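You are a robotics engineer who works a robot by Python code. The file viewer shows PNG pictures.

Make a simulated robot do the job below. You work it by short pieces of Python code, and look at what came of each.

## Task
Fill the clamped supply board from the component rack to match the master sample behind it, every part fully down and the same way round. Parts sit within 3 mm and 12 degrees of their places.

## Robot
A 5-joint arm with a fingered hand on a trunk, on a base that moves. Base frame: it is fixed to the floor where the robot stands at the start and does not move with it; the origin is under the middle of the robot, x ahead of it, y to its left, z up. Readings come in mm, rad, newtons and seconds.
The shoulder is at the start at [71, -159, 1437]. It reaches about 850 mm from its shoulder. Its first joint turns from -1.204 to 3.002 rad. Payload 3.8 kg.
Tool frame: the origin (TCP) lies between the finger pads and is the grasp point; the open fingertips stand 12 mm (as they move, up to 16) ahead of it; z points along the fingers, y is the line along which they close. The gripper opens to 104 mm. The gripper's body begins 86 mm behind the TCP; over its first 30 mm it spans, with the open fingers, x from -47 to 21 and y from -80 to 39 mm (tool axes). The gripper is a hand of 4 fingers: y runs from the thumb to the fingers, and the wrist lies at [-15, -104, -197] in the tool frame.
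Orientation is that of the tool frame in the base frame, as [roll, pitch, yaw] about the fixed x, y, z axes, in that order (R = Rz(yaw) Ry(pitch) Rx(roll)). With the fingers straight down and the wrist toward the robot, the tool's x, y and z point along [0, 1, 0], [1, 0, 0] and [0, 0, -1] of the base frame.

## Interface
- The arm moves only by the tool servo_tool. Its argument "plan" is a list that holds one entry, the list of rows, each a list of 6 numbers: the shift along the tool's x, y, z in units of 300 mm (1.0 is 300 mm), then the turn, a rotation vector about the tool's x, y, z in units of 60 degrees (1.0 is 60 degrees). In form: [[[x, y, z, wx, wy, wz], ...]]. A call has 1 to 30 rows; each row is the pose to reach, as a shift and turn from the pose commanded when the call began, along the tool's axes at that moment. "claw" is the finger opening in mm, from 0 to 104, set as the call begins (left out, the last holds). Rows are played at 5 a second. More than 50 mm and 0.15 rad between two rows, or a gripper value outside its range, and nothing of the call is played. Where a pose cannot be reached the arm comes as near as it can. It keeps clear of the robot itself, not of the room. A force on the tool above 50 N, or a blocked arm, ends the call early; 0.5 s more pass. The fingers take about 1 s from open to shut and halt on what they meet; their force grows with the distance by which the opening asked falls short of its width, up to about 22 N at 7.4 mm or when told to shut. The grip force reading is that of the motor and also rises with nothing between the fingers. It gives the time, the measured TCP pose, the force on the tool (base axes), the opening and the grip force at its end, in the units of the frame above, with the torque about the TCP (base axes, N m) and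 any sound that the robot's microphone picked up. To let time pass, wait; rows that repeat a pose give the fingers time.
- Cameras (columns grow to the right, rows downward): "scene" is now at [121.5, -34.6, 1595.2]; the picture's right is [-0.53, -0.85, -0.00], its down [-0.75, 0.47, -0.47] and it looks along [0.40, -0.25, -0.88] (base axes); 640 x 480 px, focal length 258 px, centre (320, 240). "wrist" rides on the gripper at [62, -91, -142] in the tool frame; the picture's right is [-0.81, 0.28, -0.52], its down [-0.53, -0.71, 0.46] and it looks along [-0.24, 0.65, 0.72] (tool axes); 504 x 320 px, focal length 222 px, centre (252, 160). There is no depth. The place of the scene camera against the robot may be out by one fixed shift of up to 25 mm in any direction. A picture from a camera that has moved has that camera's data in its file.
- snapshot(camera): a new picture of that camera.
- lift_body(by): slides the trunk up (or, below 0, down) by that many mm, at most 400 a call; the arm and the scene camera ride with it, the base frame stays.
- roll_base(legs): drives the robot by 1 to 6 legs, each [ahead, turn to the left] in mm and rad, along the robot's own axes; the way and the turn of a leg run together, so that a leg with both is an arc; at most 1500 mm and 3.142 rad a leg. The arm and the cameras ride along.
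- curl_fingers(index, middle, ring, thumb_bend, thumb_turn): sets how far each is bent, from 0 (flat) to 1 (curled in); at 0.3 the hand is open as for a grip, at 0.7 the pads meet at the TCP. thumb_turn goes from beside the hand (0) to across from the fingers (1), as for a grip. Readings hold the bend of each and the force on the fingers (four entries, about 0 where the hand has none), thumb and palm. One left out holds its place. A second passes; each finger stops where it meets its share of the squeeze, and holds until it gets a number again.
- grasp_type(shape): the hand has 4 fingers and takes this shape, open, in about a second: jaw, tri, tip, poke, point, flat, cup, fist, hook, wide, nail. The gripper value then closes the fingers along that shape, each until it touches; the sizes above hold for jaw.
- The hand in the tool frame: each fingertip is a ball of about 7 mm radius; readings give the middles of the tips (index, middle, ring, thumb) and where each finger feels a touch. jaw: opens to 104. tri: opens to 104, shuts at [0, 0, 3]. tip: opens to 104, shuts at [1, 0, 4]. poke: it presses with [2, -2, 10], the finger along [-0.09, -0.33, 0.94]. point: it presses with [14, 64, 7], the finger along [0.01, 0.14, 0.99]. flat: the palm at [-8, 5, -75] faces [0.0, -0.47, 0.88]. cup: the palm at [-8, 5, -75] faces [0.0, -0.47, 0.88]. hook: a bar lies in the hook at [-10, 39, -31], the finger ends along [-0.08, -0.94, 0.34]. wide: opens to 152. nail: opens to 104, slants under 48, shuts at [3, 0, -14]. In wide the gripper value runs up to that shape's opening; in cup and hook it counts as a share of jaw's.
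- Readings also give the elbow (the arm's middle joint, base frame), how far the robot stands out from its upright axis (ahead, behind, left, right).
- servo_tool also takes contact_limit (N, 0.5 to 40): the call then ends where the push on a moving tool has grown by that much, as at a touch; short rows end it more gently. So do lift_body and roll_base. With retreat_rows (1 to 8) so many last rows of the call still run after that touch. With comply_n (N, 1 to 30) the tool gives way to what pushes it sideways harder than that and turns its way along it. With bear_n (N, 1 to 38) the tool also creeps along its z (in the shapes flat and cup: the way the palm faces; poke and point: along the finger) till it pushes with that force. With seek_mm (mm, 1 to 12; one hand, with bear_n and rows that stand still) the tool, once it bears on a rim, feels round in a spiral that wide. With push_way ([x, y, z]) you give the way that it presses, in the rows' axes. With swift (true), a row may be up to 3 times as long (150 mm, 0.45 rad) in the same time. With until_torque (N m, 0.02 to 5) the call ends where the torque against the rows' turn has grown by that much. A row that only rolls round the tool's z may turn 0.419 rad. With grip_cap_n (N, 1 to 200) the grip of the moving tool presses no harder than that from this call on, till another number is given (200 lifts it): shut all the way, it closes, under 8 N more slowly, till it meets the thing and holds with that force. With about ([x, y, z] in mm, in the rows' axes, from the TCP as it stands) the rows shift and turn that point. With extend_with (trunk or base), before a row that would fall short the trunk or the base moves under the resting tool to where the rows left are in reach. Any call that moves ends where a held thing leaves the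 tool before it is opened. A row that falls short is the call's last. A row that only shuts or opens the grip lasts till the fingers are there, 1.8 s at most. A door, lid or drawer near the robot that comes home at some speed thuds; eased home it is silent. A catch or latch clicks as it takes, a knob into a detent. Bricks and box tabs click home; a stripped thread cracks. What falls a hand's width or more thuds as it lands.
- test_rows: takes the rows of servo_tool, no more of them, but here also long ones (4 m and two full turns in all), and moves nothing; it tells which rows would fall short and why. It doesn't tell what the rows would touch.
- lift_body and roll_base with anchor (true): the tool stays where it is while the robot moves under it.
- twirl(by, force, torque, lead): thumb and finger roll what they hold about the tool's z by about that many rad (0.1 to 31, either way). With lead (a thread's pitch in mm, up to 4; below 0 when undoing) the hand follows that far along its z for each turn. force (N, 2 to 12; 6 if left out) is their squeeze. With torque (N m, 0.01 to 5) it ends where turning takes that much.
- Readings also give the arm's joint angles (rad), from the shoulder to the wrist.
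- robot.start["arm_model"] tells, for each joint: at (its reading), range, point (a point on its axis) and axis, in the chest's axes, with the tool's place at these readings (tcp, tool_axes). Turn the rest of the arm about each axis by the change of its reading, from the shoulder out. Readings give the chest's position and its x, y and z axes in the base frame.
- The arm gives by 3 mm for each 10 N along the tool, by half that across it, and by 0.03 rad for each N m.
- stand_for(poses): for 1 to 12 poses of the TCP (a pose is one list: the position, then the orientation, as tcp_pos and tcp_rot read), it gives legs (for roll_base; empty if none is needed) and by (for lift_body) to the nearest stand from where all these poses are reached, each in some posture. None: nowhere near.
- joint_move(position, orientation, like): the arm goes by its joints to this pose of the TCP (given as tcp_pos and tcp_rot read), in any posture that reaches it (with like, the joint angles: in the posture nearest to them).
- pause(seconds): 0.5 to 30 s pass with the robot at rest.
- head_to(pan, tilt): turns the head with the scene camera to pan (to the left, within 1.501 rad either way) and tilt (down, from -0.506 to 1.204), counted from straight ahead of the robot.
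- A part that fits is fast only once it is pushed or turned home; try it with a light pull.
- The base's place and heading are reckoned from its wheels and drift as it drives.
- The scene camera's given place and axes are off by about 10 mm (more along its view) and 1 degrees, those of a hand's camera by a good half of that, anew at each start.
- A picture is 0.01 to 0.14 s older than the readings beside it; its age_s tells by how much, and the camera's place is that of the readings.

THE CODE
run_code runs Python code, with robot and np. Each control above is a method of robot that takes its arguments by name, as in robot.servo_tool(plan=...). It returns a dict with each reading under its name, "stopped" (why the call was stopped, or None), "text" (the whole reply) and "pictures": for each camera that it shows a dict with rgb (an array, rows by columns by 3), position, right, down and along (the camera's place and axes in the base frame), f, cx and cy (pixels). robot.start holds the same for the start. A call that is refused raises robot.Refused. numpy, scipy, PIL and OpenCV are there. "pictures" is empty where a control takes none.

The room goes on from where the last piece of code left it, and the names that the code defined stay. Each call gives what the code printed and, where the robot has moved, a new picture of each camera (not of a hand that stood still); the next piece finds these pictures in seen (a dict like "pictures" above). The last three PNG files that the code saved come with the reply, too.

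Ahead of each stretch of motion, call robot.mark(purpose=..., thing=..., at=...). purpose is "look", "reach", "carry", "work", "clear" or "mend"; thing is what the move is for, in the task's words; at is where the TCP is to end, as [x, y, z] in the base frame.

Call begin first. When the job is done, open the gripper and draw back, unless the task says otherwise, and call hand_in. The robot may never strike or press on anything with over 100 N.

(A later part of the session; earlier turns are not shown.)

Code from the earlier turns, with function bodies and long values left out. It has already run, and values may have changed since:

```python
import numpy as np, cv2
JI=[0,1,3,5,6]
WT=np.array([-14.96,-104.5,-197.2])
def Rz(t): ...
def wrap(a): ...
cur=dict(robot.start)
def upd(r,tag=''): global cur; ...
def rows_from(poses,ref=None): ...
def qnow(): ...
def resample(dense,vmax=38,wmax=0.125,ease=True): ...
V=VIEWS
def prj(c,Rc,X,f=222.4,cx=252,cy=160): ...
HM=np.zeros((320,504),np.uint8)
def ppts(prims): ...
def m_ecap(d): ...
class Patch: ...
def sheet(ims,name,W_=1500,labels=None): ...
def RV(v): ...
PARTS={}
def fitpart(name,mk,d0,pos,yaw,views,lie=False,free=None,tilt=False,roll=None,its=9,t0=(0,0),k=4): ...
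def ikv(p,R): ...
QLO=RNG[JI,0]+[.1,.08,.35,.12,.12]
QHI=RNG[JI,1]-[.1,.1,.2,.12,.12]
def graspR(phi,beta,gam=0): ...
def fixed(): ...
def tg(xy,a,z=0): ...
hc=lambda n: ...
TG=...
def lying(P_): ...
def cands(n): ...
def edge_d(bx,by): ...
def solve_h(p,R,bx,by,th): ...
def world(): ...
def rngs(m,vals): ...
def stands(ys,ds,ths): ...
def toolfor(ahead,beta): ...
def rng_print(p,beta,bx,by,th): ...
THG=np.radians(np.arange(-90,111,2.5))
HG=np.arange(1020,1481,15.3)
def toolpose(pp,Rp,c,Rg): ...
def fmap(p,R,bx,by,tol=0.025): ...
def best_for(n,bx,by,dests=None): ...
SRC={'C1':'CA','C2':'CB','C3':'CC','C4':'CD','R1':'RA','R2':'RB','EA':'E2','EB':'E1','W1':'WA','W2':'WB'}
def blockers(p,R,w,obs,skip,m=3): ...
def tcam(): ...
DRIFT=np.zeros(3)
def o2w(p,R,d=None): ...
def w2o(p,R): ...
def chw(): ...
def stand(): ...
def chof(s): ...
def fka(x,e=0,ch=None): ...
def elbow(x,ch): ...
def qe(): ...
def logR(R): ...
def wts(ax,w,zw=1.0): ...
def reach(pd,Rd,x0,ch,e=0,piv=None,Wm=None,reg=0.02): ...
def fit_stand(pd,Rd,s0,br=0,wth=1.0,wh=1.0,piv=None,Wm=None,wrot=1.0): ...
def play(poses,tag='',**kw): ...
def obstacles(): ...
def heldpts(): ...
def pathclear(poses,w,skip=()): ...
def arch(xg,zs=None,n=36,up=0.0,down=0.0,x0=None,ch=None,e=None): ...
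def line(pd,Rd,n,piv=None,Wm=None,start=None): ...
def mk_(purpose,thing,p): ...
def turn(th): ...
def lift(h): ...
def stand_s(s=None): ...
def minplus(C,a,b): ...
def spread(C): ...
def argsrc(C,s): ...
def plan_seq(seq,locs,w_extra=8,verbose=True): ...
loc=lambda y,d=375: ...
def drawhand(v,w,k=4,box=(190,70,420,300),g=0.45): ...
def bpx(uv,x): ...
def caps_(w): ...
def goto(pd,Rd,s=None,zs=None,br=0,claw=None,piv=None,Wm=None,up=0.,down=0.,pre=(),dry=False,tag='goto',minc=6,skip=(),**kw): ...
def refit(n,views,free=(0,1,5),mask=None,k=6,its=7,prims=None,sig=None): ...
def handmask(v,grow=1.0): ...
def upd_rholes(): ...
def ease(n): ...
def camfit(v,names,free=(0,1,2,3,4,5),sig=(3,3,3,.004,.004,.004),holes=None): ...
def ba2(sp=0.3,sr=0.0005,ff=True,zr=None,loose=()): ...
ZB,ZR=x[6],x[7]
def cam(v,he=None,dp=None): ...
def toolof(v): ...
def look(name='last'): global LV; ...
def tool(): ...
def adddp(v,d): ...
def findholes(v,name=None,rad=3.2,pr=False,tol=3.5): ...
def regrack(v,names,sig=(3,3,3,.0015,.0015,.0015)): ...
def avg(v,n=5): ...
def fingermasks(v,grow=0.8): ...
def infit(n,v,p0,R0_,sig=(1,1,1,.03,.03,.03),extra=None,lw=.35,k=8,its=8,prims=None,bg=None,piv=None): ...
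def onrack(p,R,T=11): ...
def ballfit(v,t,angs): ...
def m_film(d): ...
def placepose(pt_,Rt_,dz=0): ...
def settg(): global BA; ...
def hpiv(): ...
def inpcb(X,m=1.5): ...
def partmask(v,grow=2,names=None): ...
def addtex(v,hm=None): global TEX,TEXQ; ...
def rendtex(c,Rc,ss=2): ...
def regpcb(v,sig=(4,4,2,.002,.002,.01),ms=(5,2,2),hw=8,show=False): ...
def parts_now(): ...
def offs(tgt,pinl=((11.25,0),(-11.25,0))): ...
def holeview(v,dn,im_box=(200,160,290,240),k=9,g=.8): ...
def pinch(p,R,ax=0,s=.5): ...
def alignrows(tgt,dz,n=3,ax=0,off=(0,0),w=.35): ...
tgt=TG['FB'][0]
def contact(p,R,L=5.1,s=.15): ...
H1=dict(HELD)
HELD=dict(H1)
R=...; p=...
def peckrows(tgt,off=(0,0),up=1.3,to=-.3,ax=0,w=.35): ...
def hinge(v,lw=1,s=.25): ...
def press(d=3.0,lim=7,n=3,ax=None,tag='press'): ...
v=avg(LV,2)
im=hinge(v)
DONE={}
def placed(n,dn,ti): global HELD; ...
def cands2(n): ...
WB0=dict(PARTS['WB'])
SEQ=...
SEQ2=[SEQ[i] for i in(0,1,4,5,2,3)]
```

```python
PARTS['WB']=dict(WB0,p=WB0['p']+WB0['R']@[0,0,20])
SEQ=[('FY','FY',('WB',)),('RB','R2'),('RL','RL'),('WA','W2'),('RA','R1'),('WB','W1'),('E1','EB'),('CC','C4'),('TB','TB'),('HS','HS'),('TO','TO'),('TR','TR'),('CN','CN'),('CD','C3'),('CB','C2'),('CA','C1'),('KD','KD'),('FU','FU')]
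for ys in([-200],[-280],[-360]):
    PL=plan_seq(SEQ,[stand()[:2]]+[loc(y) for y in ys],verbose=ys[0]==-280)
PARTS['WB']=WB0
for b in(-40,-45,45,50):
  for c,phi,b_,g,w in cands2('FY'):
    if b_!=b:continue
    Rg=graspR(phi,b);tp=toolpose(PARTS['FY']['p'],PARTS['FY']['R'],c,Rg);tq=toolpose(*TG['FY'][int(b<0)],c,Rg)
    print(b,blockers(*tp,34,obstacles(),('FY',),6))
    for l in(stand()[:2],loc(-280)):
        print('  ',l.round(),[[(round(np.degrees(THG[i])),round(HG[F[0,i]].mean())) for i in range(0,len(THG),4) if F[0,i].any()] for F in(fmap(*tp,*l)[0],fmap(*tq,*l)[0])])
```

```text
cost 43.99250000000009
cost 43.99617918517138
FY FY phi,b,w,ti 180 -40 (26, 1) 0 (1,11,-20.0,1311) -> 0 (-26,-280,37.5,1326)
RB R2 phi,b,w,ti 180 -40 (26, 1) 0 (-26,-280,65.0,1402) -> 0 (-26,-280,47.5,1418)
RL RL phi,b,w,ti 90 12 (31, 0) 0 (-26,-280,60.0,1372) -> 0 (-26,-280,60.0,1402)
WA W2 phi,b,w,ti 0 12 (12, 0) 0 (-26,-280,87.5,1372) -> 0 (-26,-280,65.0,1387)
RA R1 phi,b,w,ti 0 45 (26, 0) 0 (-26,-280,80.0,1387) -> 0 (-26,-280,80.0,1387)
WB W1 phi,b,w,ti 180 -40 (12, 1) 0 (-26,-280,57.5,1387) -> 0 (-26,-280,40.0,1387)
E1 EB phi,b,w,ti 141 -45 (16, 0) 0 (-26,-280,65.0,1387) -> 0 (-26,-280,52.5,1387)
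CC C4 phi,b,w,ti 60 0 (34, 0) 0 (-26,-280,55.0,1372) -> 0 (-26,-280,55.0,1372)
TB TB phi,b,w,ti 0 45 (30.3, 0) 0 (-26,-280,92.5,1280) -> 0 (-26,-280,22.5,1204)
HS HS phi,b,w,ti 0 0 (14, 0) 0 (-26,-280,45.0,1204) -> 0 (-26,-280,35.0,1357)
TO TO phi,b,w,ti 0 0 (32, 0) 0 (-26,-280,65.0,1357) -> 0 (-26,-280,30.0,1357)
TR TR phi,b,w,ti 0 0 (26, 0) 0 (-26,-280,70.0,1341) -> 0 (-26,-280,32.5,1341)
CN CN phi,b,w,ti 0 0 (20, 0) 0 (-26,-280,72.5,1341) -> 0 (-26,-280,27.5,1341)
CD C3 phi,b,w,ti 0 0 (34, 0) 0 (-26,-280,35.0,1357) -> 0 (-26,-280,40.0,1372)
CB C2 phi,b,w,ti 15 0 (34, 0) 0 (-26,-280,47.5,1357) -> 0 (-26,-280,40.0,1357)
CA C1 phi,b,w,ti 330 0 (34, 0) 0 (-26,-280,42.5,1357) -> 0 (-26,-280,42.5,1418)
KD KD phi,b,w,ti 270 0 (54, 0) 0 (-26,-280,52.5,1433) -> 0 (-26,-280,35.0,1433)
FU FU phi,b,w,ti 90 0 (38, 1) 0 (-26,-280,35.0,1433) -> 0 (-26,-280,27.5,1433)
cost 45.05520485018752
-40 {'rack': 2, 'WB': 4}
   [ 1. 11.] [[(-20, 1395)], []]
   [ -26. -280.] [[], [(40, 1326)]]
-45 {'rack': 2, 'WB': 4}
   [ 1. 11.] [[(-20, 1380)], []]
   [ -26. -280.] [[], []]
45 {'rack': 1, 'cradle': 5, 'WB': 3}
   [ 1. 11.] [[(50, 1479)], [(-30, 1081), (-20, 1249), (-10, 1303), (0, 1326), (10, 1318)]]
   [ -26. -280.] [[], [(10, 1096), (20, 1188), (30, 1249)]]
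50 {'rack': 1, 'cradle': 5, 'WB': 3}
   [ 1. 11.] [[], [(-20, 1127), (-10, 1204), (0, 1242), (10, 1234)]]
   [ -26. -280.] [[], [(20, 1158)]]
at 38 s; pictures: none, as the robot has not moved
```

```python
src=r'''
def release(w,thing,up=(1.2,2,6,18),lean=(0,0)):
    pt,Rt=tool();mk_('clear',thing,pt+[0,0,up[-1]]);up=np.array(up,float)
    ps=line(pt+np.r_[lean,up[-1]],Rt,up/up[-1],Wm=wts(Rt[:,1],.3));return play(ps,'release',claw=w)
def setdrift(v):
    global DRIFT
    d=v['dp'].copy();c=cam(v)[0];c0=c-d[:3];Z=Rz(d[5]);t=(Z@(np.r_[DRIFT[:2],0]-c0)+c)[:2]
    DRIFT=np.r_[t,DRIFT[2]+d[5]];v['drift']=DRIFT.copy();v['dp']=np.r_[0,0,d[2],d[3],d[4],0];print('drift',DRIFT[:2].round(1),np.degrees(DRIFT[2]).round(2),'stand',stand_s())
def sweepclear(s1,w):
    s0=stand();p,R=tool();c,Rc=chof(s0);pl,Rl=Rc.T@(p-c),Rc.T@R;ps=[]
    for u in np.linspace(0,1,40):c,Rc=chof(s0+(np.r_[s1[:3],s0[3]]-s0)*u);ps.append((c+Rc@pl,Rc@Rl))
    return pathclear(ps,w)
def grasp_of(o):
    c,phi,b,g,w,ti=o['g'];return dict(c=c,Rg=graspR(phi,b,g),w=w,ti=ti,n=o['n'],dn=o['dn'],b=b)
def pickpose(G):P_=PARTS[G['n']];return toolpose(P_['p'],P_['R'],G['c'],G['Rg'])
'''
open('exe4.py','w').write(src);exec(src)
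GR=[dict(c=c,Rg=graspR(phi,b),w=w,ti=1,n='FY',dn='FY',b=b) for c,phi,b,g,w in cands2('FY') if b==-40][0]
tp=pickpose(GR);s0=stand();s0[2:]=np.radians(-20),1311;s,x,er=fit_stand(tp[0]+[0,0,5],tp[1],s0,wh=3);print(stand_s(s),x,er)
r=release(38,'blue film capacitor');print(cur['finger forces'])
v=avg(LV,2);regpcb(v);p,R,ims=refit('FB',[v],free=range(6),sig=[1,1,1,.05,.05,.05]);sheet(ims,'a.png')
mk_('reach','yellow film capacitor',tp[0])
lift(s[3]);print(sweepclear(s,38));v=LV;regpcb(v)
turn(s[2]);v=LV;regpcb(v,ms=(12,4,2),sig=(10,10,2,.002,.002,.03))
```

```text
(1,11,-22.4,1322) [-0.31 -0.32  1.91 -0.58 -1.46] [ 0. -0.  0.]
[release] t 39.3 rows 4 stop None tcp [ 478.2 -523.4  828.8] err [-0.4 -1.2 -3.6] [ 0.1  0.5 -0.1] F [0.6, 0.5, -0.4] w 38.9 g 0.1 h 1132.7 {"joints allow a turn about the tool's z of": [0.0, 0.0]}
[0.0, 0.1, 0.1, 0.1, 0.0, 0.0]
regpcb [-1.39  0.75  0.08] [-0.2 -0.8  2.2] n 529 res 0.06
FB refit [-0.54  0.75  1.02  0.52 -0.45 -0.12] sd [0.16 0.21 0.11 0.57 0.34 0.68] rms 5.6
lift 188.9 None stand (0,10,0.0,1320) tcp [ 477.5 -524.  1017.1]
{'FB': (187.1, 0), 'clips': (194.4, 13), 'socket': (200.8, 6)}
regpcb [0.12 0.6  0.4 ] [1.6 0.1 2. ] n 527 res 0.06
turn -22.4 None stand (-0,10,-21.6,1320)
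regpcb [-3.13 -1.62  0.03] [ 0.1  0.1 -4.5] n 48 res 0.06
at 44 s; pictures: scene, wrist, a.png
```

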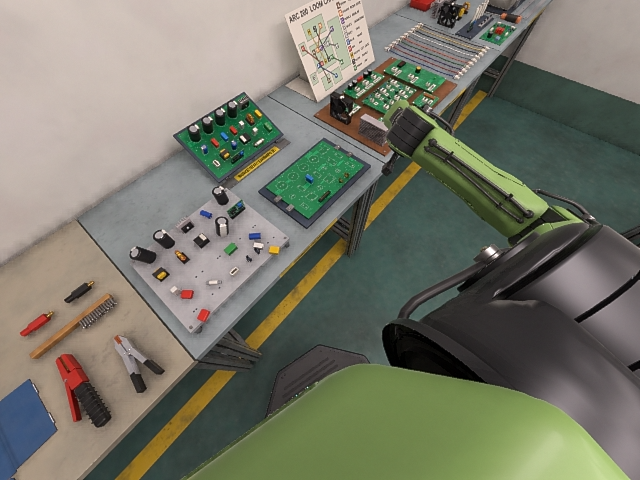

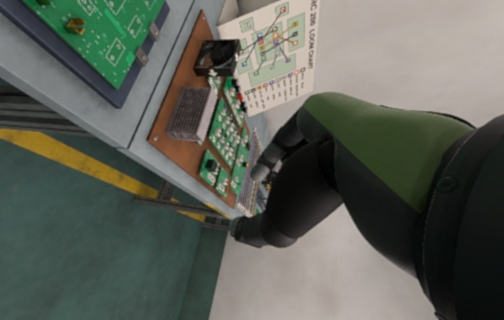

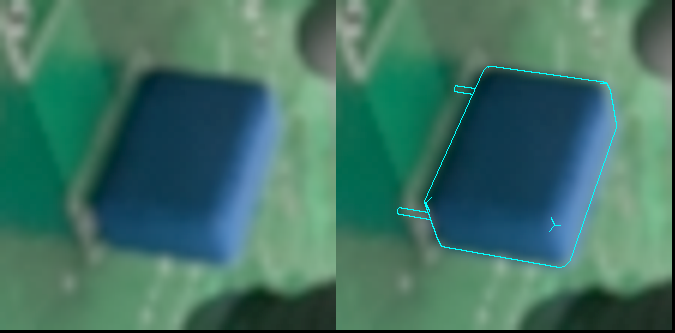

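```python
setdrift(LV)
REAL=PARTS;PARTS={dn:dict(REAL[SRC.get(dn,dn)],p=TG[dn][0][0].copy(),R=TG[dn][0][1].copy()) for dn in TG}
o=np.array([-.35,1.15]);px=lambda u,w:np.r_[o+[585-w/4.5,-390-u/4.5],ZB]
pts=np.array([px(85,866),px(1388,977),px(187,747),px(260,752),px(348,728),px(483,741),px(413,521),px(481,526),px(763,749),px(1240,868)])
uv=np.array([(140,1152),(1197,705),(222,973),(307,940),(407,873),(543,828),(388,680),(447,664),(783,735),(1100,678)])/4.5
K=np.array([[222.4,0,252],[0,222.4,160],[0,0,1]]);ok,rvec,tvec=cv2.solvePnP(pts,uv,K,None,flags=cv2.SOLVEPNP_IPPE)
Rc=cv2.Rodrigues(rvec)[0].T;c=-Rc@tvec.ravel();print((prj(c,Rc,pts)-uv).round(1).tolist())
def virt(v,c,Rc):
    w={k:a for k,a in v.items() if k!='dp'};c0,R0_=cam(w);w['dp']=np.r_[c-c0,logR(Rc@R0_.T)];return w
MV=virt(V['m1'],c,Rc);regpcb(MV,sig=(9,9,9,.05,.05,.05),ms=(3,2,2),hw=5)
c,Rc=cam(MV);c1,R1_=cam(V['m1']);MR=Rc@R1_.T;Mt=c-MR@c1
MV2=virt(V['FBd'],MR@cam(V['FBd'])[0]+Mt,MR@cam(V['FBd'])[1]);MV3=virt(V['r1'],MR@cam(V['r1'])[0]+Mt,MR@cam(V['r1'])[1])
ims=[]
for n in('FB','R1','R2','RL','HS','CN','KD','FU','TB','W2'):
    p,R,im=refit(n,[MV],free=(0,1,2),sig=[3,3,3,1,1,1] if n in('KD','FU') else [.3,.3,3,1,1,1] if n not in('RL','HS') else [3,3,.1,1,1,1],k=4,mask=HM);ims+=im
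    PARTS[n]['p']=p
MASTER=PARTS;PARTS=REAL;sheet(ims,'a.png')
```

```text
drift [-1.1  0.2] -0.28 stand (-2,10,-21.8,1320)
[[0.4, -1.3], [1.1, -0.4], [-0.1, -0.3], [1.4, -0.5], [-1.2, 0.5], [-0.1, 0.1], [-1.4, 0.8], [1.2, 0.3], [-1.6, 0.2], [0.1, 0.2]]
regpcb [14.5  13.28 -1.6 ] [-41.9  47.3  -6.5] n 91 res 0.14
FB refit [-0.37 -0.17  0.01] sd [0.18 0.13 0.37] rms 6.2
R1 refit [-0.02 -0.18 -0.47] sd [0.19 0.1  0.4 ] rms 5.5
R2 refit [-0.17  0.14  0.79] sd [0.17 0.16 0.4 ] rms 6.4
RL refit [-0.44  1.04  0.07] sd [0.06 0.05 0.09] rms 5.2
HS refit [-0.5   0.36 -0.03] sd [0.08 0.12 0.09] rms 7.4
CN refit [0.44 0.19 0.55] sd [0.07 0.03 0.21] rms 7.4
KD refit [-0.38  2.34  1.18] sd [0.07 0.1  0.33] rms 6.5
FU refit [0.68 0.4  2.24] sd [0.1  0.38 0.64] rms 7.1
TB refit [ 0.42  0.26 -1.66] sd [0.16 0.25 0.34] rms 6.3
W2 refit [-0.08  0.32  0.6 ] sd [0.13 0.22 0.34] rms 7.4
at 44 s; pictures: a.png
```

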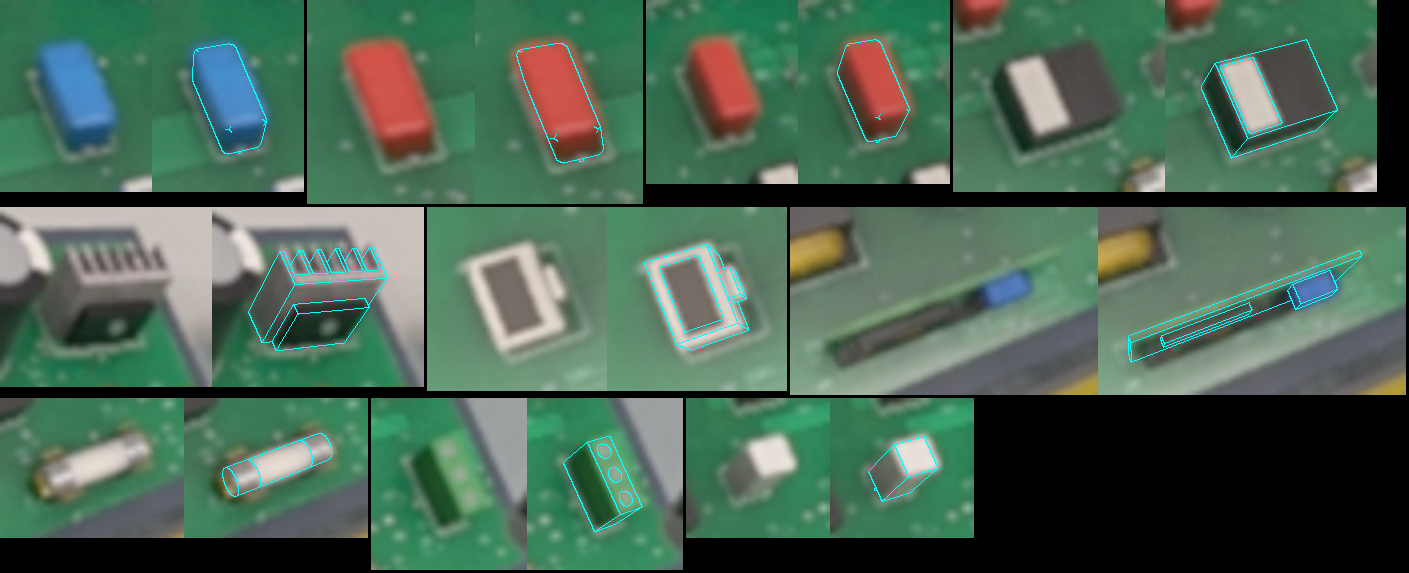

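```python
tp=pickpose(GR);s,x,er=fit_stand(tp[0]+[0,0,3],tp[1],stand(),wth=300,wh=30);print(stand_s(s),x,er)
goto(tp[0]+[0,0,26],tp[1],None,claw=36,Wm=wts(tp[1][:,1],.3),zs=None)
v=avg(LV,3);V['FYh']=v;regrack(v,['E1','WB','FY','CC','KD'],sig=(5,5,2,.002,.002,.005))
p,R,ims=refit('FY',[v]);p2,R2,im2=refit('WB',[v]);sheet(ims+im2,'a.png')
```

```text
(-2,10,-21.9,1325) [-0.3  -0.31  1.89 -0.56 -1.44] [ 0.11 -0.17  0.27]
plan q [-0.31 -0.34  1.99 -0.66 -1.47] rot err [ 0.3 -0.3  0.4] rows 16 dh 0 clear {'WB': (17.8, 32), 'FY': (18.8, 32), 'cradle': (23.4, 32)}
[goto] t 46.6 rows 16 stop None tcp [ 368.3 -299.5  961.1] err [-22.1 -50.5  97.7] [ 2.5  2.5 -1.6] F [0.2, -0.4, 0.8] w 37.5 g 0.0 h 1319.8 {'out of reach, approached as far as the arm can': "row 12 (row 12: the arm would meet the robot's body; short by 7.0 mm and 0.017 rad)", "joints allow a turn about the tool's z of": [0.0, 0.0]}
reg [ 0.38 -0.31 -0.53] [-0.26 -2.02 -0.93] rms 7.2 {'h1a': [-0.0, 0.1], 'h1b': [-0.0, 0.1], 'h2b': [-0.1, 0.1], 'h3a': [-0.1, 0.1], 'h3b': [-0.2, -0.1], 'h4a': [-0.1, 0.1], 'h4b': [-0.1, 0.1]}
FY refit [ 0.31  0.05 -0.92] sd [0.13 0.1  0.49] rms 4.6
WB refit [-0.77  0.3  -1.16] sd [0.14 0.15 0.61] rms 7.7
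at 47 s; pictures: scene, wrist, a.png
```

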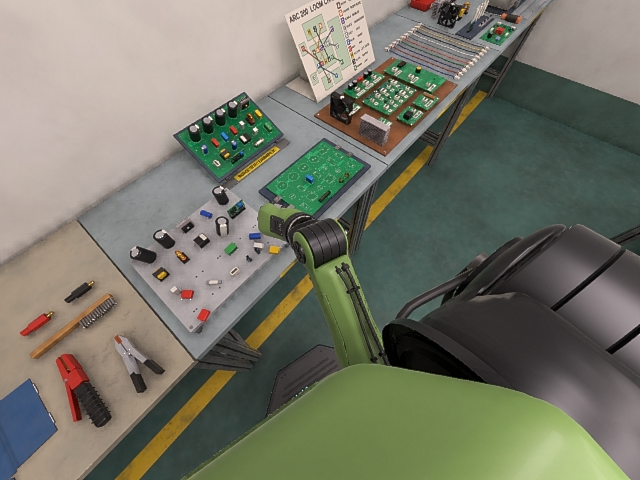

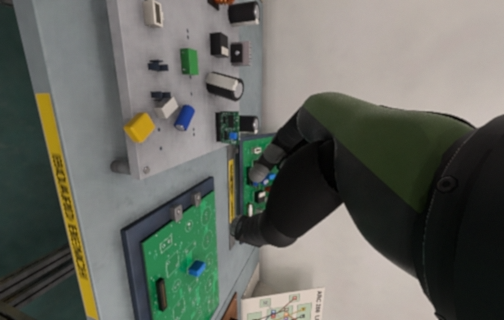

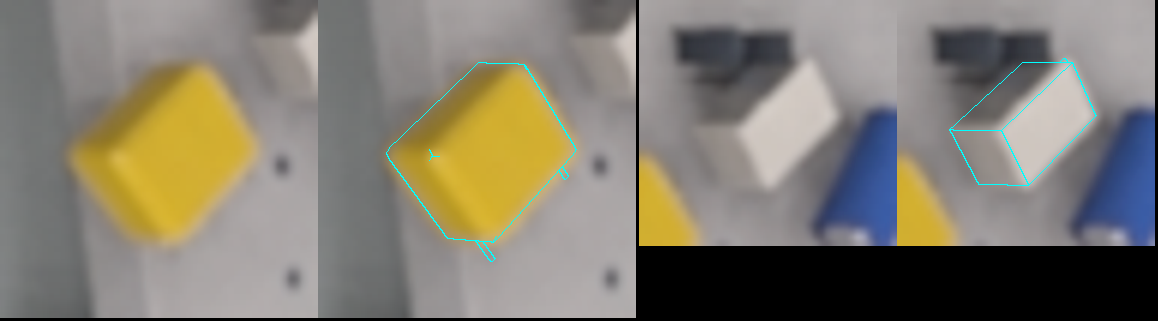

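```python
import re
setdrift(LV);PARTS['FY'].update(p=p,R=R)
print(qnow()[JI],cur['elbow'])
def testp(poses):
    r=robot.test_rows(plan=[rows_from(poses,tool())]);t=r.get('would fall short')
    if not t:return None
    return int(re.search(r'row (\d+)',t).group(1)),t
x0,e=qe();ch=chw()
for q3 in(1.2,2.0):
  for q0 in(-.6,-.3,-.1,.1,.3,.5):
    a=np.array([q0,.25,q3,-.6,-1.]);q1s=np.arange(.25,-.41,-.04);xs=[x0+(a-x0)*u for u in np.linspace(.1,1,10)]+[np.r_[q0,q1,q3,-.6,-1.] for q1 in q1s]
    t=testp([fka(x,e,ch) for x in xs]);print(q3,q0,None if t is None else (t[0],xs[t[0]-1][1].round(2),t[1][t[1].find(':'):][:60]))
```

```text
drift [-0.9  0. ] -0.33 stand (-1,10,-21.9,1320)
[-0.2  -0.17  2.33 -1.16 -1.26] [-9.4, -106.4, 984.8]
1.2 -0.6 (4, np.float64(-0.01), ": the arm would meet the robot's body; short by 30.0 mm and ")
1.2 -0.3 (22, np.float64(-0.19), ": the arm would meet the robot's body; short by 12.0 mm and ")
1.2 -0.1 (22, np.float64(-0.19), ": the arm would meet the robot's body; short by 9.0 mm and 0")
1.2 0.1 (22, np.float64(-0.19), ": the arm would meet the robot's body; short by 10.0 mm and ")
1.2 0.3 (22, np.float64(-0.19), ": the arm would meet the robot's body; short by 13.0 mm and ")
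1.2 0.5 (23, np.float64(-0.23), ": the arm would meet the robot's body; short by 4.0 mm and 0")
2.0 -0.6 (4, np.float64(-0.01), ": the arm would meet the robot's body; short by 12.0 mm and ")
2.0 -0.3 (22, np.float64(-0.19), ": the arm would meet the robot's body; short by 5.0 mm and 0")
2.0 -0.1 (22, np.float64(-0.19), ": the arm would meet the robot's body; short by 3.0 mm and 0")
2.0 0.1 (22, np.float64(-0.19), ": the arm would meet the robot's body; short by 4.0 mm and 0")
2.0 0.3 (22, np.float64(-0.19), ": the arm would meet the robot's body; short by 6.0 mm and 0")
2.0 0.5 (24, np.float64(-0.27), ": the arm would meet the robot's body; short by 12.0 mm and ")
at 47 s; pictures: scene, wrist
```

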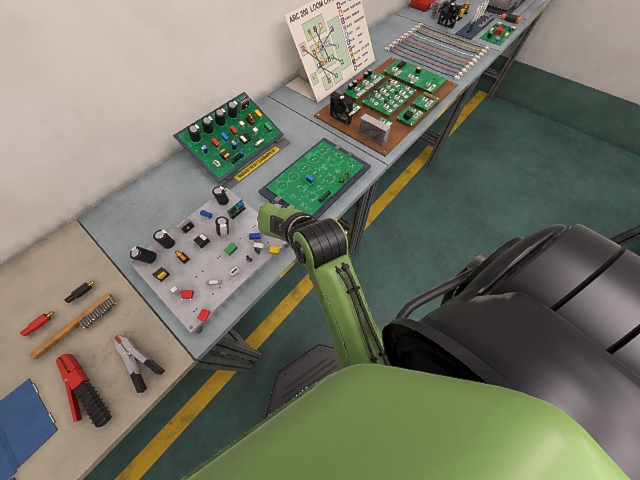

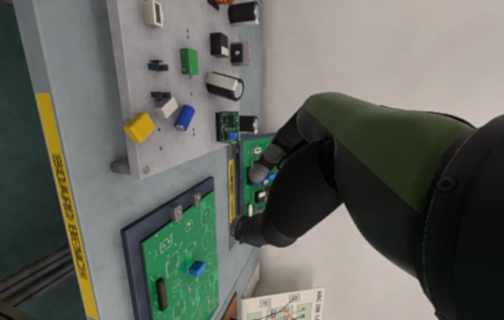

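```python
def okq(Q):return((Q>QLO)&(Q<QHI)).all(-1)&(np.abs(Q[...,1]-np.pi/2)>0.25)&(Q[...,1]>-.11)&((Q[...,0]>-.24)|(Q[...,1]>.4))
QLO[1]=-.12
WB0=dict(PARTS['WB']);PARTS['WB']=dict(WB0,p=WB0['p']+WB0['R']@[0,0,20])
PL=plan_seq(SEQ,[stand()[:2],loc(-200),loc(-280),loc(-360),loc(-200,470),loc(-300,470)])
PARTS['WB']=WB0
def options(n,dn,locs,top=8,filt=None):
    P_=PARTS[n];s0=stand();res=[]
    for c,phi,b,g,w in cands2(n):
        if filt and not filt(phi,b,w):continue
        Rg=graspR(phi,b,g);tp=toolpose(P_['p'],P_['R'],c,Rg)
        for ti,(pt,Rt) in enumerate(TG[dn]):
            tq=toolpose(pt,Rt,c,Rg)
            for l in locs:
                F1,F2=fmap(*tp,*l)[0][0],fmap(*tq,*l)[0][0];f=lambda F:rngs(F.any(1),np.degrees(THG))
                if F1.any() or F2.any():print(n,round(phi),b,'ti',ti,l.round(),'pick',f(F1),'place',f(F2))
options('FY','FY',[stand()[:2],loc(-280)],filt=lambda phi,b,w:b in(45,-40))
```

```text
cost 43.19277949127166
FY FY phi,b,w,ti 0 45 (26, 0) 0 (-1,10,47.5,1464) -> 0 (-1,10,17.5,1295)
RB R2 phi,b,w,ti 180 -45 (26, 1) 0 (-1,10,40.0,1295) -> 0 (-26,-280,37.5,1372)
RL RL phi,b,w,ti 90 12 (31, 0) 0 (-26,-280,60.0,1372) -> 0 (-26,-280,60.0,1402)
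WA W2 phi,b,w,ti 0 12 (12, 0) 0 (-26,-280,87.5,1372) -> 0 (-26,-280,65.0,1387)
RA R1 phi,b,w,ti 0 45 (26, 0) 0 (-26,-280,80.0,1387) -> 0 (-26,-280,80.0,1387)
WB W1 phi,b,w,ti 180 -40 (12, 1) 0 (-26,-280,57.5,1387) -> 0 (-26,-280,40.0,1387)
E1 EB phi,b,w,ti 141 -45 (16, 0) 0 (-26,-280,65.0,1387) -> 0 (-26,-280,52.5,1387)
CC C4 phi,b,w,ti 60 0 (34, 0) 0 (-26,-280,55.0,1372) -> 0 (-26,-280,55.0,1372)
TB TB phi,b,w,ti 0 50 (30.3, 0) 0 (-26,-280,87.5,1295) -> 0 (-123,-300,52.5,1311)
HS HS phi,b,w,ti 0 0 (14, 0) 0 (-123,-300,52.5,1341) -> 0 (-123,-300,52.5,1357)
TO TO phi,b,w,ti 0 0 (32, 0) 0 (-123,-300,62.5,1357) -> 0 (-123,-300,42.5,1357)
TR TR phi,b,w,ti 0 0 (26, 0) 0 (-123,-300,70.0,1357) -> 0 (-123,-300,50.0,1357)
CN CN phi,b,w,ti 270 -24 (12, 0) 0 (-123,-300,50.0,1341) -> 0 (-123,-300,50.0,1341)
CD C3 phi,b,w,ti 345 0 (34, 0) 0 (-123,-300,50.0,1387) -> 0 (-123,-300,70.0,1402)
CB C2 phi,b,w,ti 0 0 (34, 0) 0 (-123,-300,67.5,1402) -> 0 (-123,-300,65.0,1402)
CA C1 phi,b,w,ti 300 0 (34, 0) 0 (-123,-300,70.0,1265) -> 0 (-123,-300,40.0,1341)
KD KD phi,b,w,ti 0 0 (1.6, 0) 0 (-123,-300,37.5,1341) -> 0 (-123,-300,40.0,1341)
FU FU phi,b,w,ti 90 0 (38, 1) 0 (-123,-300,27.5,1341) -> 0 (-123,-300,25.0,1341)
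FY 180 -40 ti 1 [ -26. -280.] pick [] place [(22, 27), (37, 40)]
FY 0 45 ti 0 [-1. 10.] pick [(47, 47)] place [(-29, 17)]
FY 0 45 ti 0 [ -26. -280.] pick [(65, 65)] place [(7, 29), (35, 35)]
FY 0 45 ti 1 [-1. 10.] pick [(47, 47)] place []
FY 0 45 ti 1 [ -26. -280.] pick [(65, 65)] place []
at 47 s; pictures: none, as the robot has not moved
```

```python
def testq(x):
    x0,e=qe();ch=chw();t=testp([fka(x0+(x-x0)*u,e,ch) for u in np.linspace(.05,1,24)]);return t
src=open('exe2.py').read().replace("    if dh>0:lift(h)\n","    if dh>0:lift(h)\n    t=testp(ps[:30]);assert t is None,t\n");open('exe2.py','w').write(src);exec(src)
GR=[dict(c=c,Rg=graspR(phi,b),w=w,ti=0,n='FY',dn='FY',b=b) for c,phi,b,g,w in cands2('FY') if b==45][0]
tp=pickpose(GR)
for h in(1400,1440,1464):
    s0=stand();s0[2:]=np.radians(47.5),h;s,x,er=fit_stand(tp[0]+[0,0,5],tp[1],s0,wh=10);print(stand_s(s),x,er,elbow(x,chof(s)).round(),(tp[0]+tp[1]@WT).round())
print(testq(x),blockers(*tp,34,obstacles(),('FY',),8))
```

```text
(-1,10,45.8,1444) [-0.3   0.43  1.3  -1.89 -2.61] [ 0.   -0.01  0.  ] [ 226. -200. 1140.] [415. -68. 966.]
(-1,10,45.8,1444) [-0.3   0.43  1.3  -1.89 -2.61] [ 0. -0.  0.] [ 226. -200. 1140.] [415. -68. 966.]
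(-1,10,47.2,1464) [-0.27  0.41  1.19 -1.81 -2.6 ] [-0. -0.  0.] [ 233. -186. 1156.] [415. -68. 966.]
None {'rack': 1, 'cradle': 4, 'WB': 2}
at 47 s; pictures: scene, wrist
```

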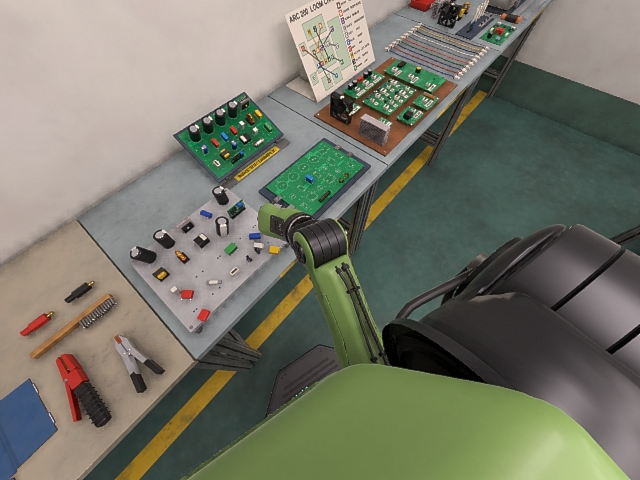

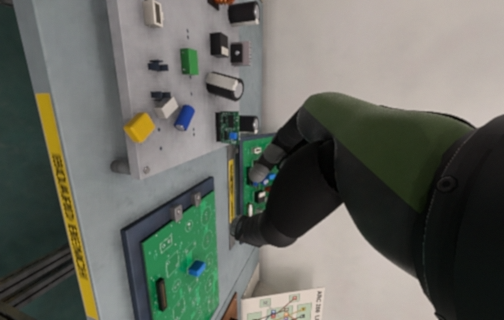

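```python
mk_('reach','yellow film capacitor',tp[0])
lift(s[3]);print(sweepclear(s,36));turn(s[2])
goto(tp[0]+[0,0,32],tp[1],None,claw=34,Wm=wts(tp[1][:,1],.3))
v=avg(LV,3);V['FYh']=v;findholes(v,pr=True,tol=8)
ims=[]
for n in('FY','WB','E1'):
    P_=PARTS[n];pr=P_['mk'](P_['d']);a=Patch(v,ppts(pr)@P_['R'].T+P_['p'],pad=14)
    if a.ok:ims.append(a.pic(pr,P_['p'],P_['R'],k=5))
sheet(ims,'a.png')
```

```text
lift 144.2 None stand (-0,10,-21.9,1465) tcp [ 368.5 -299.7 1104.8]
{'CC': (231.0, 9), 'WA': (244.3, 19), 'TO': (252.1, 16)}
turn 69.1 None stand (-0,11,46.4,1465)
plan q [-0.32  0.43  1.33 -1.91 -2.59] rot err [-1.  -0.5  0.1] rows 29 dh 0 clear {'WB': (23.1, 32), 'FY': (24.1, 32), 'cradle': (29.0, 32)}
[goto] t 58.5 rows 29 stop None tcp [ 391.1 -249.7  869.4] err [ 0.5 -0.5 -0.1] [-0.1 -0.   0.1] F [-0.2, 0.6, -0.2] w 32.9 g 0.1 h 1464.6 {"joints allow a turn about the tool's z of": [0.0, 0.0]}
{}
at 59 s; pictures: scene, wrist, a.png
```

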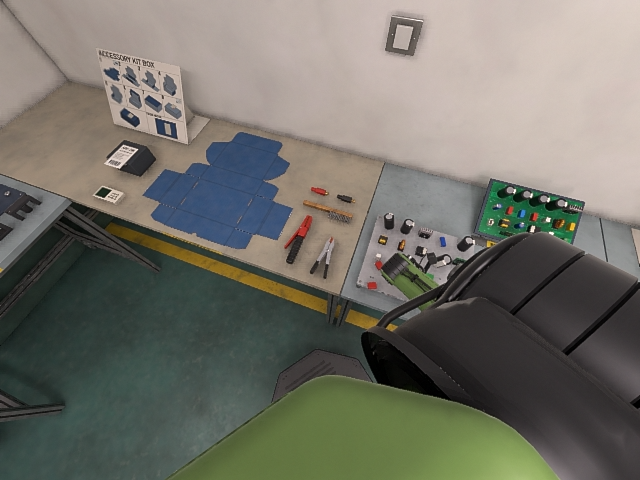

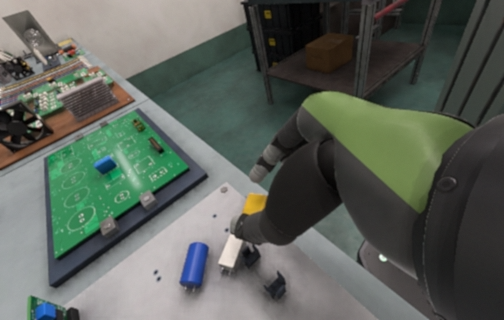

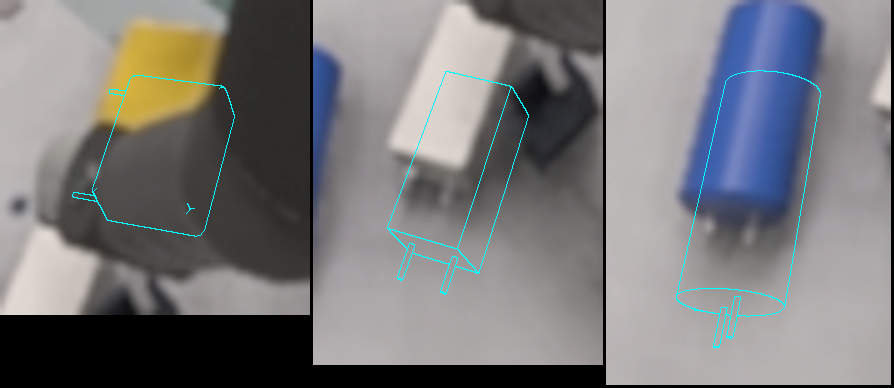

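```python
regpcb(v,ms=(14,5,2),sig=(15,15,2,.002,.002,.03));setdrift(v)
regrack(v,['WB'],sig=(2,2,1.5,.002,.002,.004));setdrift(v)
P_=PARTS['E1'];P_['R']=P_['R']@Rz(np.radians(30))
V['FYg0']=v
ims=fitpart('E1',m_ecap,[8,31,5.4,7,7.5],P_['p'],-47.7,['r1','r4','FYh','FBh'],lie=True,free=[1],roll=68,k=5)
p,R,im=refit('FY',[v]);p2,R2,im2=refit('WB',[v],free=(0,1,5));sheet(im+im2+ims,'a.png')
```

```text
regpcb [5.64 9.86 0.07] [ 0.1  0.2 20.5] n 68 res 0.07
drift [1.9 1.1] 0.87 stand (3,11,47.6,1465)
reg [-0.09 -0.9   0.28] [ 2.9  -0.99 -0.41] rms 7.0 {'h3a': [-0.1, -0.1], 'h3b': [0.2, 0.0], 'h4b': [-0.1, 0.0]}
drift [1.9 0.3] 0.85 stand (3,11,47.5,1465)
E1 p [ 476.  -245.1  834.2] ang [-47.8   0.1  59.5] d [ 8.  31.1  5.4  7.   7.5] sd [0.05 0.06 0.05] [0.2 0.1 0.9] rms 5.3
FY refit [-0.96  0.16  0.53] sd [0.18 0.23 0.91] rms 6.7
WB refit [-0.15  0.23  1.02] sd [0.06 0.07 0.35] rms 6.9
at 59 s; pictures: a.png
```

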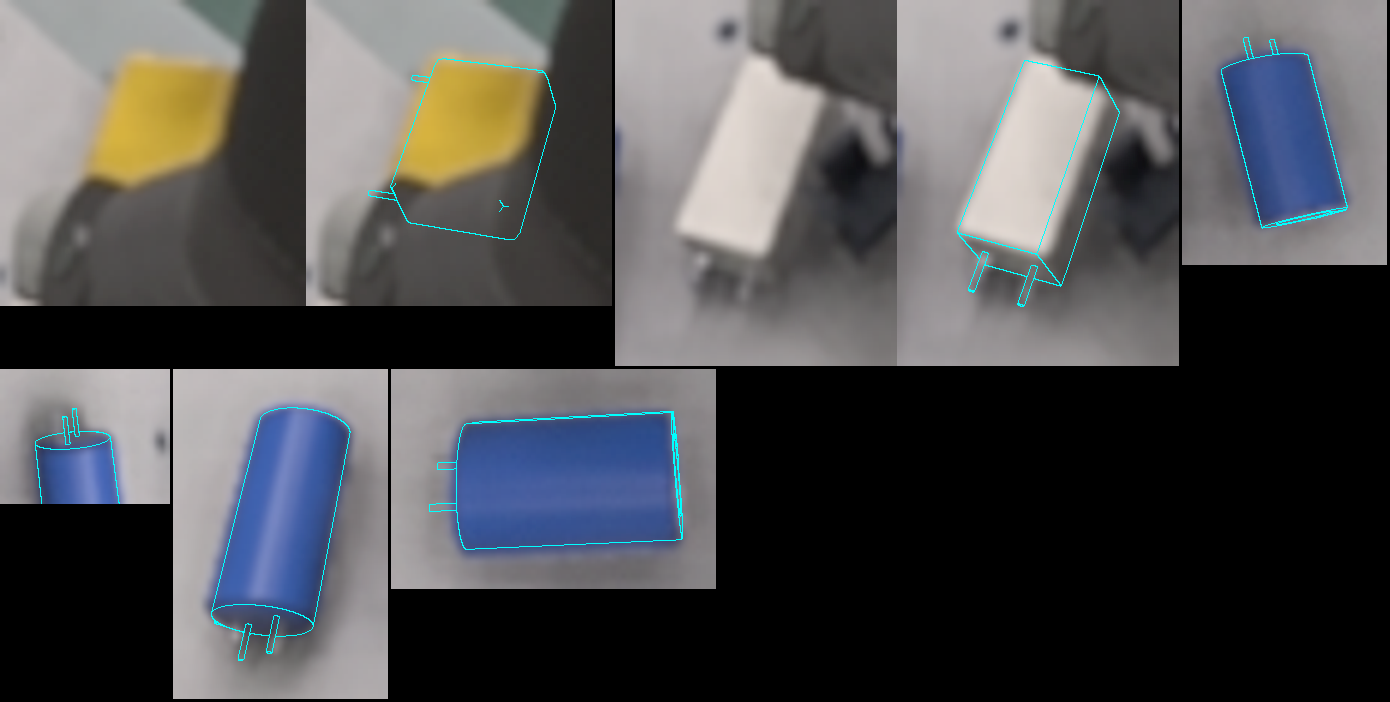

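```python
TP=np.array([0.3,0.3,3.5])
P_=PARTS['FY'];P_['p']=.5*(P_['p']+p);GR['c']=np.array([0,3.4,12.5])
def descend(G,dy=0,n=5,lim=2.5,wb=.15,tag='down'):
    tp=pickpose(G);ps=line(tp[0]+tp[1][:,1]*dy,tp[1],ease(n),Wm=wts(tp[1][:,1],wb));print('turn left over (tool axes)',np.degrees(tp[1].T@logR(ps[-1][1]@tp[1].T)).round(1),pathclear(ps,cur['gripper_width']))
    return play(ps,tag,contact_limit=lim)
def tipsin(n,p=None,R=None):
    P_=PARTS[n];p=P_['p'] if p is None else p;R=P_['R'] if R is None else R;pt,Rt=tool();t=np.array(cur['fingertips'])+[0,1.2,0]
    print('tips in part',[(R.T@(pt+Rt@t[i]-p)).round(1).tolist() for i in(0,3)],'above rack',[round((pt+Rt@t[i])[2]-ZR,1) for i in(0,3)],cur['finger forces'])
tp=pickpose(GR);pt,Rt=tool();print(tp[0]-pt)
ps=line(tp[0]+tp[1][:,1]*1+[0,0,14],tp[1],ease(3),Wm=wts(tp[1][:,1],.15))
ps+=line(tp[0]+tp[1][:,1]*1,tp[1],ease(3),Wm=wts(tp[1][:,1],.15),start=ps[-1]);print(np.degrees(tp[1].T@logR(ps[-1][1]@tp[1].T)).round(1),pathclear(ps,33))
r=play(ps,'down',contact_limit=2.5);v=avg(LV,3);V['FYd']=v;regrack(v,['WB','E1'],sig=(2,2,2,.002,.002,.002));p,R,im=refit('FY',[v]);tipsin('FY',p,R);sheet(im,'a.png')
```

```text
[ -8.24  -7.33 -32.11]
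[-0.  -0.3  0. ] {'rack': (1.1, 5), 'FY': (1.7, 5), 'WB': (3.1, 5)}
[down] t 60.5 rows 6 stop None tcp [ 390.3 -249.5  838. ] err [ 0.7 -0.3  0.7] [-0.4  0.1 -0. ] F [-1.4, 0.7, 2.6] w 33.1 g 0.0 h 1464.6 {'touch': [None, None, None, [-4.6, -27.1, 12.4]], "joints allow a turn about the tool's z of": [0.0, 0.0]}
reg [-0.48 -0.19  0.37] [ 5.85  1.15 -0.82] rms 7.6 {'h3a': [-0.0, -0.0], 'h3b': [0.4, 0.1], 'h4a': [-0.2, 0.0], 'h4b': [-0.1, 0.1]}
FY refit [-0.09 -0.61  2.37] sd [0.08 0.08 0.33] rms 5.8
tips in part [[24.9, 3.6, 14.5], [-24.2, 5.0, 12.6]] above rack [np.float64(9.1), np.float64(10.5)] [0.0, 0.0, 0.0, 0.0, 2.4, 0.0]
at 61 s; pictures: scene, wrist, a.png
```

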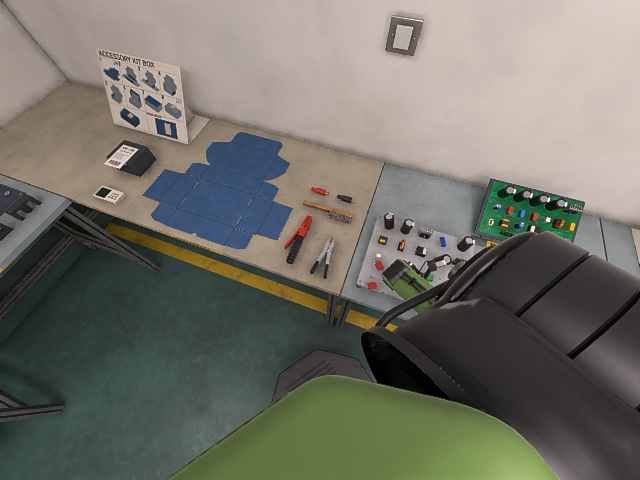

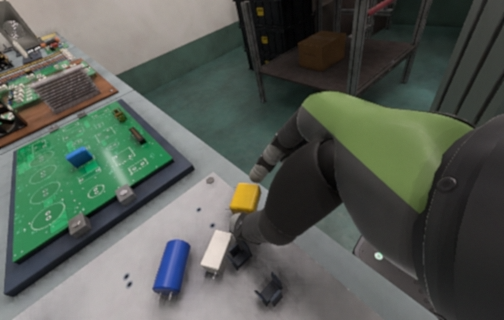

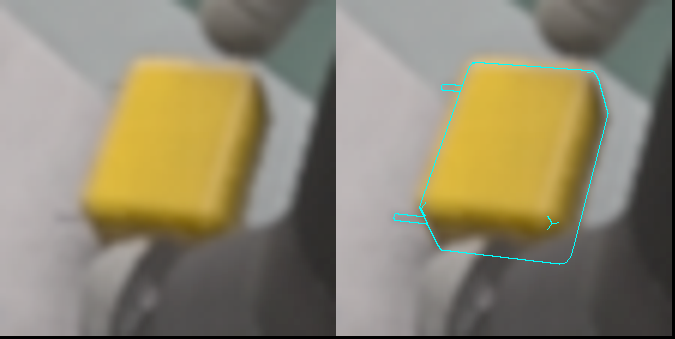

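```python
P_.update(p=.5*(p+P_['p']),R=RV(.5*logR(R@P_['R'].T))@P_['R'])
def close(cap=14,tag='close'):
    r=play([tool()],tag,claw=0,grip_cap_n=cap);print(cur['finger forces'],[cur['fingertips'][i] for i in(0,3)]);return r
def pinch(p,R,ax=0,s=.5):
    t=np.array(cur['fingertips']);return [(R.T@((t[0]+t[3])/2+[0,1.3,0]-p))[ax]/s]
def lyfit(n,v,T=11,L=12,H=19,lw=1,ps=.4,sig=(3,3,3,.035,.035,.035)):
    P_=PARTS[n];pt,Rt=toolof(v);up=P_['R'].T@[0,0,1];sd=np.cross([0,0,1],up);ax=int(abs(sd[1])>abs(sd[0]))
    def ex(p,R):
        X=(np.array([-up*T/2+sd*L+[0,0,1],-up*T/2-sd*L+[0,0,1],-up*T/2+[0,0,H]])@R.T+p)@Rt.T+pt;t=np.array(cur['fingertips'])
        return np.r_[(X[:,2]-ZR)/.5,(R.T@((t[0]+t[3])/2+[0,1.3,0]-p))@sd/ps]
    p,R,im=infit(n,v,Rt.T@(P_['p']-pt),Rt.T@P_['R'],sig=sig,extra=ex,lw=lw);print('rack, pinch',(ex(p,R)*[.5,.5,.5,ps]).round(2));tipsin(n,pt+Rt@p,Rt@R);return p,R,im
close();v=avg(LV,4);V['FYg']=v;regrack(v,['WB','E1'],sig=(2,2,2,.002,.002,.002));p,R,im=lyfit('FY',v);sheet([im],'a.png')
```

```text
[close] t 61.8 rows 1 stop None tcp [ 389.4 -248.1  838.2] err [-0.2  0.7  0.3] [-0.1 -0.2  0. ] F [1.1, -0.1, 1.1] w 22.0 g 6.5 h 1464.6 {'mean force': [0.45, 0.27, 1.6], 'touch': [[-0.6, 11.5, 4.0], None, None, [0.0, -16.8, 5.1]], "joints allow a turn about the tool's z of": [0.0, 0.0]}
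[5.6, 0.0, 0.0, 0.0, 7.0, 0.1] [[0.0, 17.5, 3.6], [1.7, -21.1, 3.4]]
reg [-0.07 -0.77 -0.5 ] [ 2.42  1.62 -0.48] rms 7.5 {'h3a': [-0.0, -0.1], 'h3b': [0.3, 0.1], 'h4a': [-0.2, 0.0], 'h4b': [-0.2, 0.0]}
FY infit [ 0.05  0.31 -0.01  1.64  0.3  -0.07] sd [0.09 0.13 0.17 0.48 0.54 0.35] rms 6.6
rack, pinch [ 0.38 -0.09  0.03  0.37]
tips in part [[18.8, 3.7, 14.6], [-19.7, 4.3, 11.9]] above rack [np.float64(8.9), np.float64(10.2)] [5.6, 0.0, 0.0, 0.0, 7.0, 0.1]
at 62 s; pictures: scene, wrist, a.png
```

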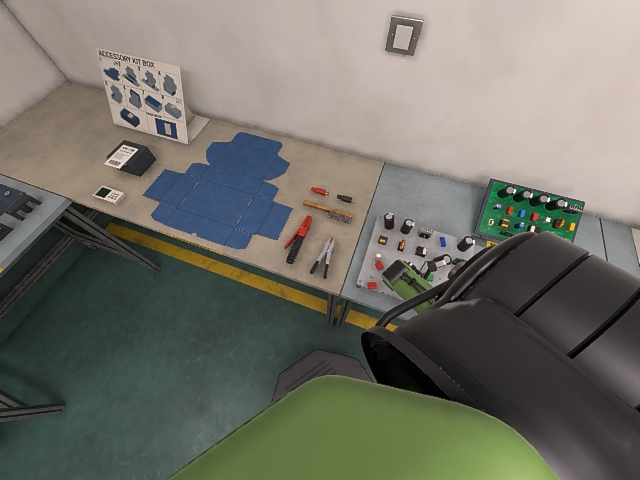

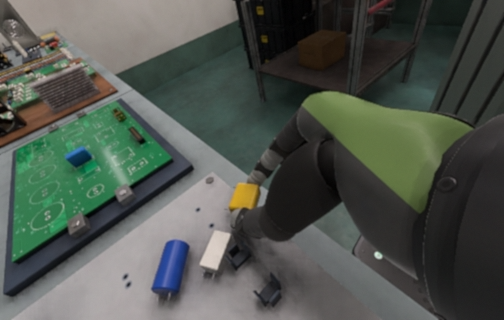

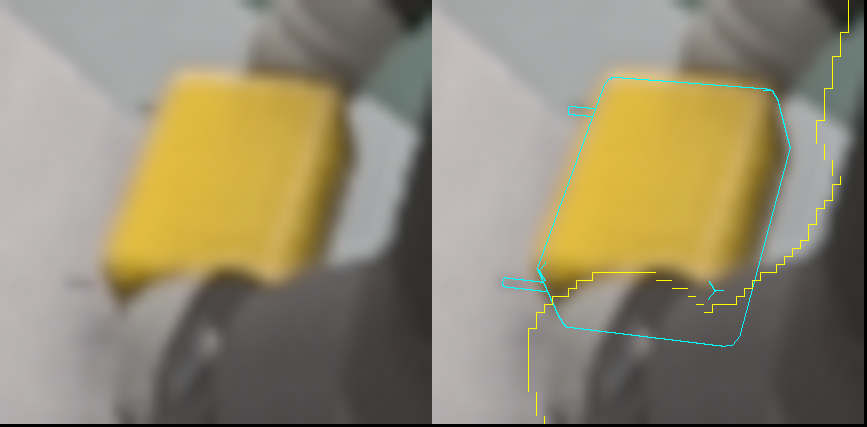

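```python
src=r'''
def swing(pd,Rd,s,claw=None,piv=None,Wm=None,pre=(),margin=22,dry=False,legs=None,minc=2.5,zs=None,up=.3,skip=()):
    """arm into the posture for (pd,Rd) at stand s, raised enough for the base's move; then the base moves. The trunk rises first."""
    s0=stand();x0,e=qe();c,Rc=chw();dh=s[3]-s0[3];w=claw or cur['gripper_width'];h1=max(s[3],s0[3]) if dh>3 else s0[3]
    cs,Rs=chof(s);Q,E=ikv(Rs.T@(pd-cs),Rs.T@Rd);xg=Q[0]
    for ra in range(0,260,15):
        xg,pg,Rg_=reach(pd+[0,0,ra],Rd,xg,(cs,Rs),e,piv,Wm);sw=[]
        for u in np.linspace(0,1,40):
            su=s0+(s-s0)*u if legs is None else legs[1](u);su[3]=h1;sw.append(fka(xg,e,chof(su)))
        sw+=[(sw[-1][0]+[0,0,(s[3]-h1)*u],sw[-1][1]) for u in(.5,1)];cl=pathclear(sw,w)
        if list(cl.values())[0][0]>margin:break
    ch=(c+[0,0,h1-s0[3]],Rc)
    if len(pre) and dh<=25:x0=reach(*pre[-1],x0,(c,Rc),e)[0];pre=[(p+[0,0,h1-s0[3]],R) for p,R in [tool()]+list(pre)]
    else:pre=[]
    for z in([zs] if zs else [None]+list(range(880,1000,20))):
        d=pre+arch(xg,z,up=up,x0=x0,ch=ch,e=e);c2=pathclear(d[len(pre)+2:],w,skip);c3=pathclear(d[len(pre)+6:],w,skip)
        if list(c2.values())[0][0]>minc and list(c3.values())[0][0]>14:break
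    ps=resample(d);print('swing raise',ra,'q',xg.round(2),'sweep',cl,'path z',z,c2,'rows',len(ps))
    if dry:return
    assert list(cl.values())[0][0]>margin and list(c2.values())[0][0]>minc
    if h1>s0[3]:lift(h1)
    t=testp(ps[:30]);assert t is None,t
    r=play(ps[:30],'swing',**({} if claw is None else dict(claw=claw)))
    if len(ps)>30:r=play(ps[30:],'swing')
    assert r['stopped'] is None
    if legs is not None:r=upd(robot.roll_base(legs=legs[0]),'roll');look();print('roll',r['stopped'],stand_s())
    else:turn(s[2])
def turn(th):
    global DRIFT
    s0=stand();d=wrap(th-s0[2]);r=upd(robot.roll_base(legs=[[0,float(d)]]),'turn');look();s1=stand();k=.016*(s1[2]-s0[2])
    DRIFT=np.r_[(Rz(k)@(np.r_[DRIFT[:2]-s1[:2],0]))[:2]+s1[:2],DRIFT[2]+k];look();print('turn',np.degrees(d).round(1),r['stopped'],'stand',stand_s())
def pstand(tq,s0,Wm=None,piv=None,wth=1,wh=1):
    s=stand();s[2:]=np.radians(s0[0]),s0[1];s,x,er=fit_stand(*tq,s,wth=wth,wh=wh,Wm=Wm,piv=piv);print('stand',stand_s(s),x.round(2),er.round(1));return s
def reloc(v):
    d=regpcb(v,ms=(10,4,2),sig=(10,10,2,.002,.002,.02))
    if d is not None:setdrift(v)
    return d
'''
open('exe5.py','w').write(src);exec(src)
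HELD=dict(n='FY',p=p,R=R);tgt=TG['FY'][0]
for th in(17,10):s=pstand(placepose(*tgt,3),(th,1300),wth=10)
pt,Rt=tool();pre=line(pt+[0,0,16],Rt,3,Wm=wts(Rt[:,1],.3))
mk_('carry','yellow film capacitor',placepose(*tgt)[0])
swing(*placepose(*tgt,17),s,piv=hpiv(),pre=pre)
reloc(LV);print(cur['finger forces'])
```

```text
stand (3,11,11.6,1229) [-0.55  1.27  1.22 -0.5   0.84] [ 0.  0. -0.]
stand (3,11,9.9,1263) [-0.29  1.08  1.1  -0.45  0.52] [ 0.  0. -0.]
swing raise 15 q [-0.42  1.2   1.21 -0.5   0.68] sweep {'clampR2': (26.1, 41), 'clampR1': (26.6, 41), 'pcb': (26.9, 41)} path z None {'WB': (50.5, 0), 'cradle': (55.8, 0), 'rack': (58.3, 0)} rows 33
[swing] t 68.3 rows 30 stop None tcp [ 756.6 -252.3 1047.3] err [-0.7 -0.7 -2.3] [-0.1 -0.1 -0.3] F [-0.4, -0.7, -0.3] w 21.7 g 6.4 h 1464.6 {'touch': [[-0.2, 11.9, 4.2], None, None, [2.0, -15.3, 2.6]], "joints allow a turn about the tool's z of": [0.0, 0.0]}
[swing] t 70.0 rows 3 stop None tcp [ 789.5 -251.4 1051.1] err [-0.1  1.   1.1] [ 0.1 -0.1  0. ] F [0.9, -0.1, -0.1] w 21.7 g 6.5 h 1464.6 {'touch': [[-0.3, 12.0, 4.5], None, None, [1.8, -15.2, 3.0]], "joints allow a turn about the tool's z of": [0.0, 0.0]}
turn -37.6 None stand (3,10,11.3,1465)
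regpcb [-2.6  -1.68  0.48] [-0.1  0.5 -3.9] n 202 res 0.07
drift [ 1.4 -0.7] 0.02 stand (3,9,11.0,1465)
[5.6, 0.0, 0.1, 0.0, 5.6, 0.0]
at 72 s; pictures: scene, wrist
```

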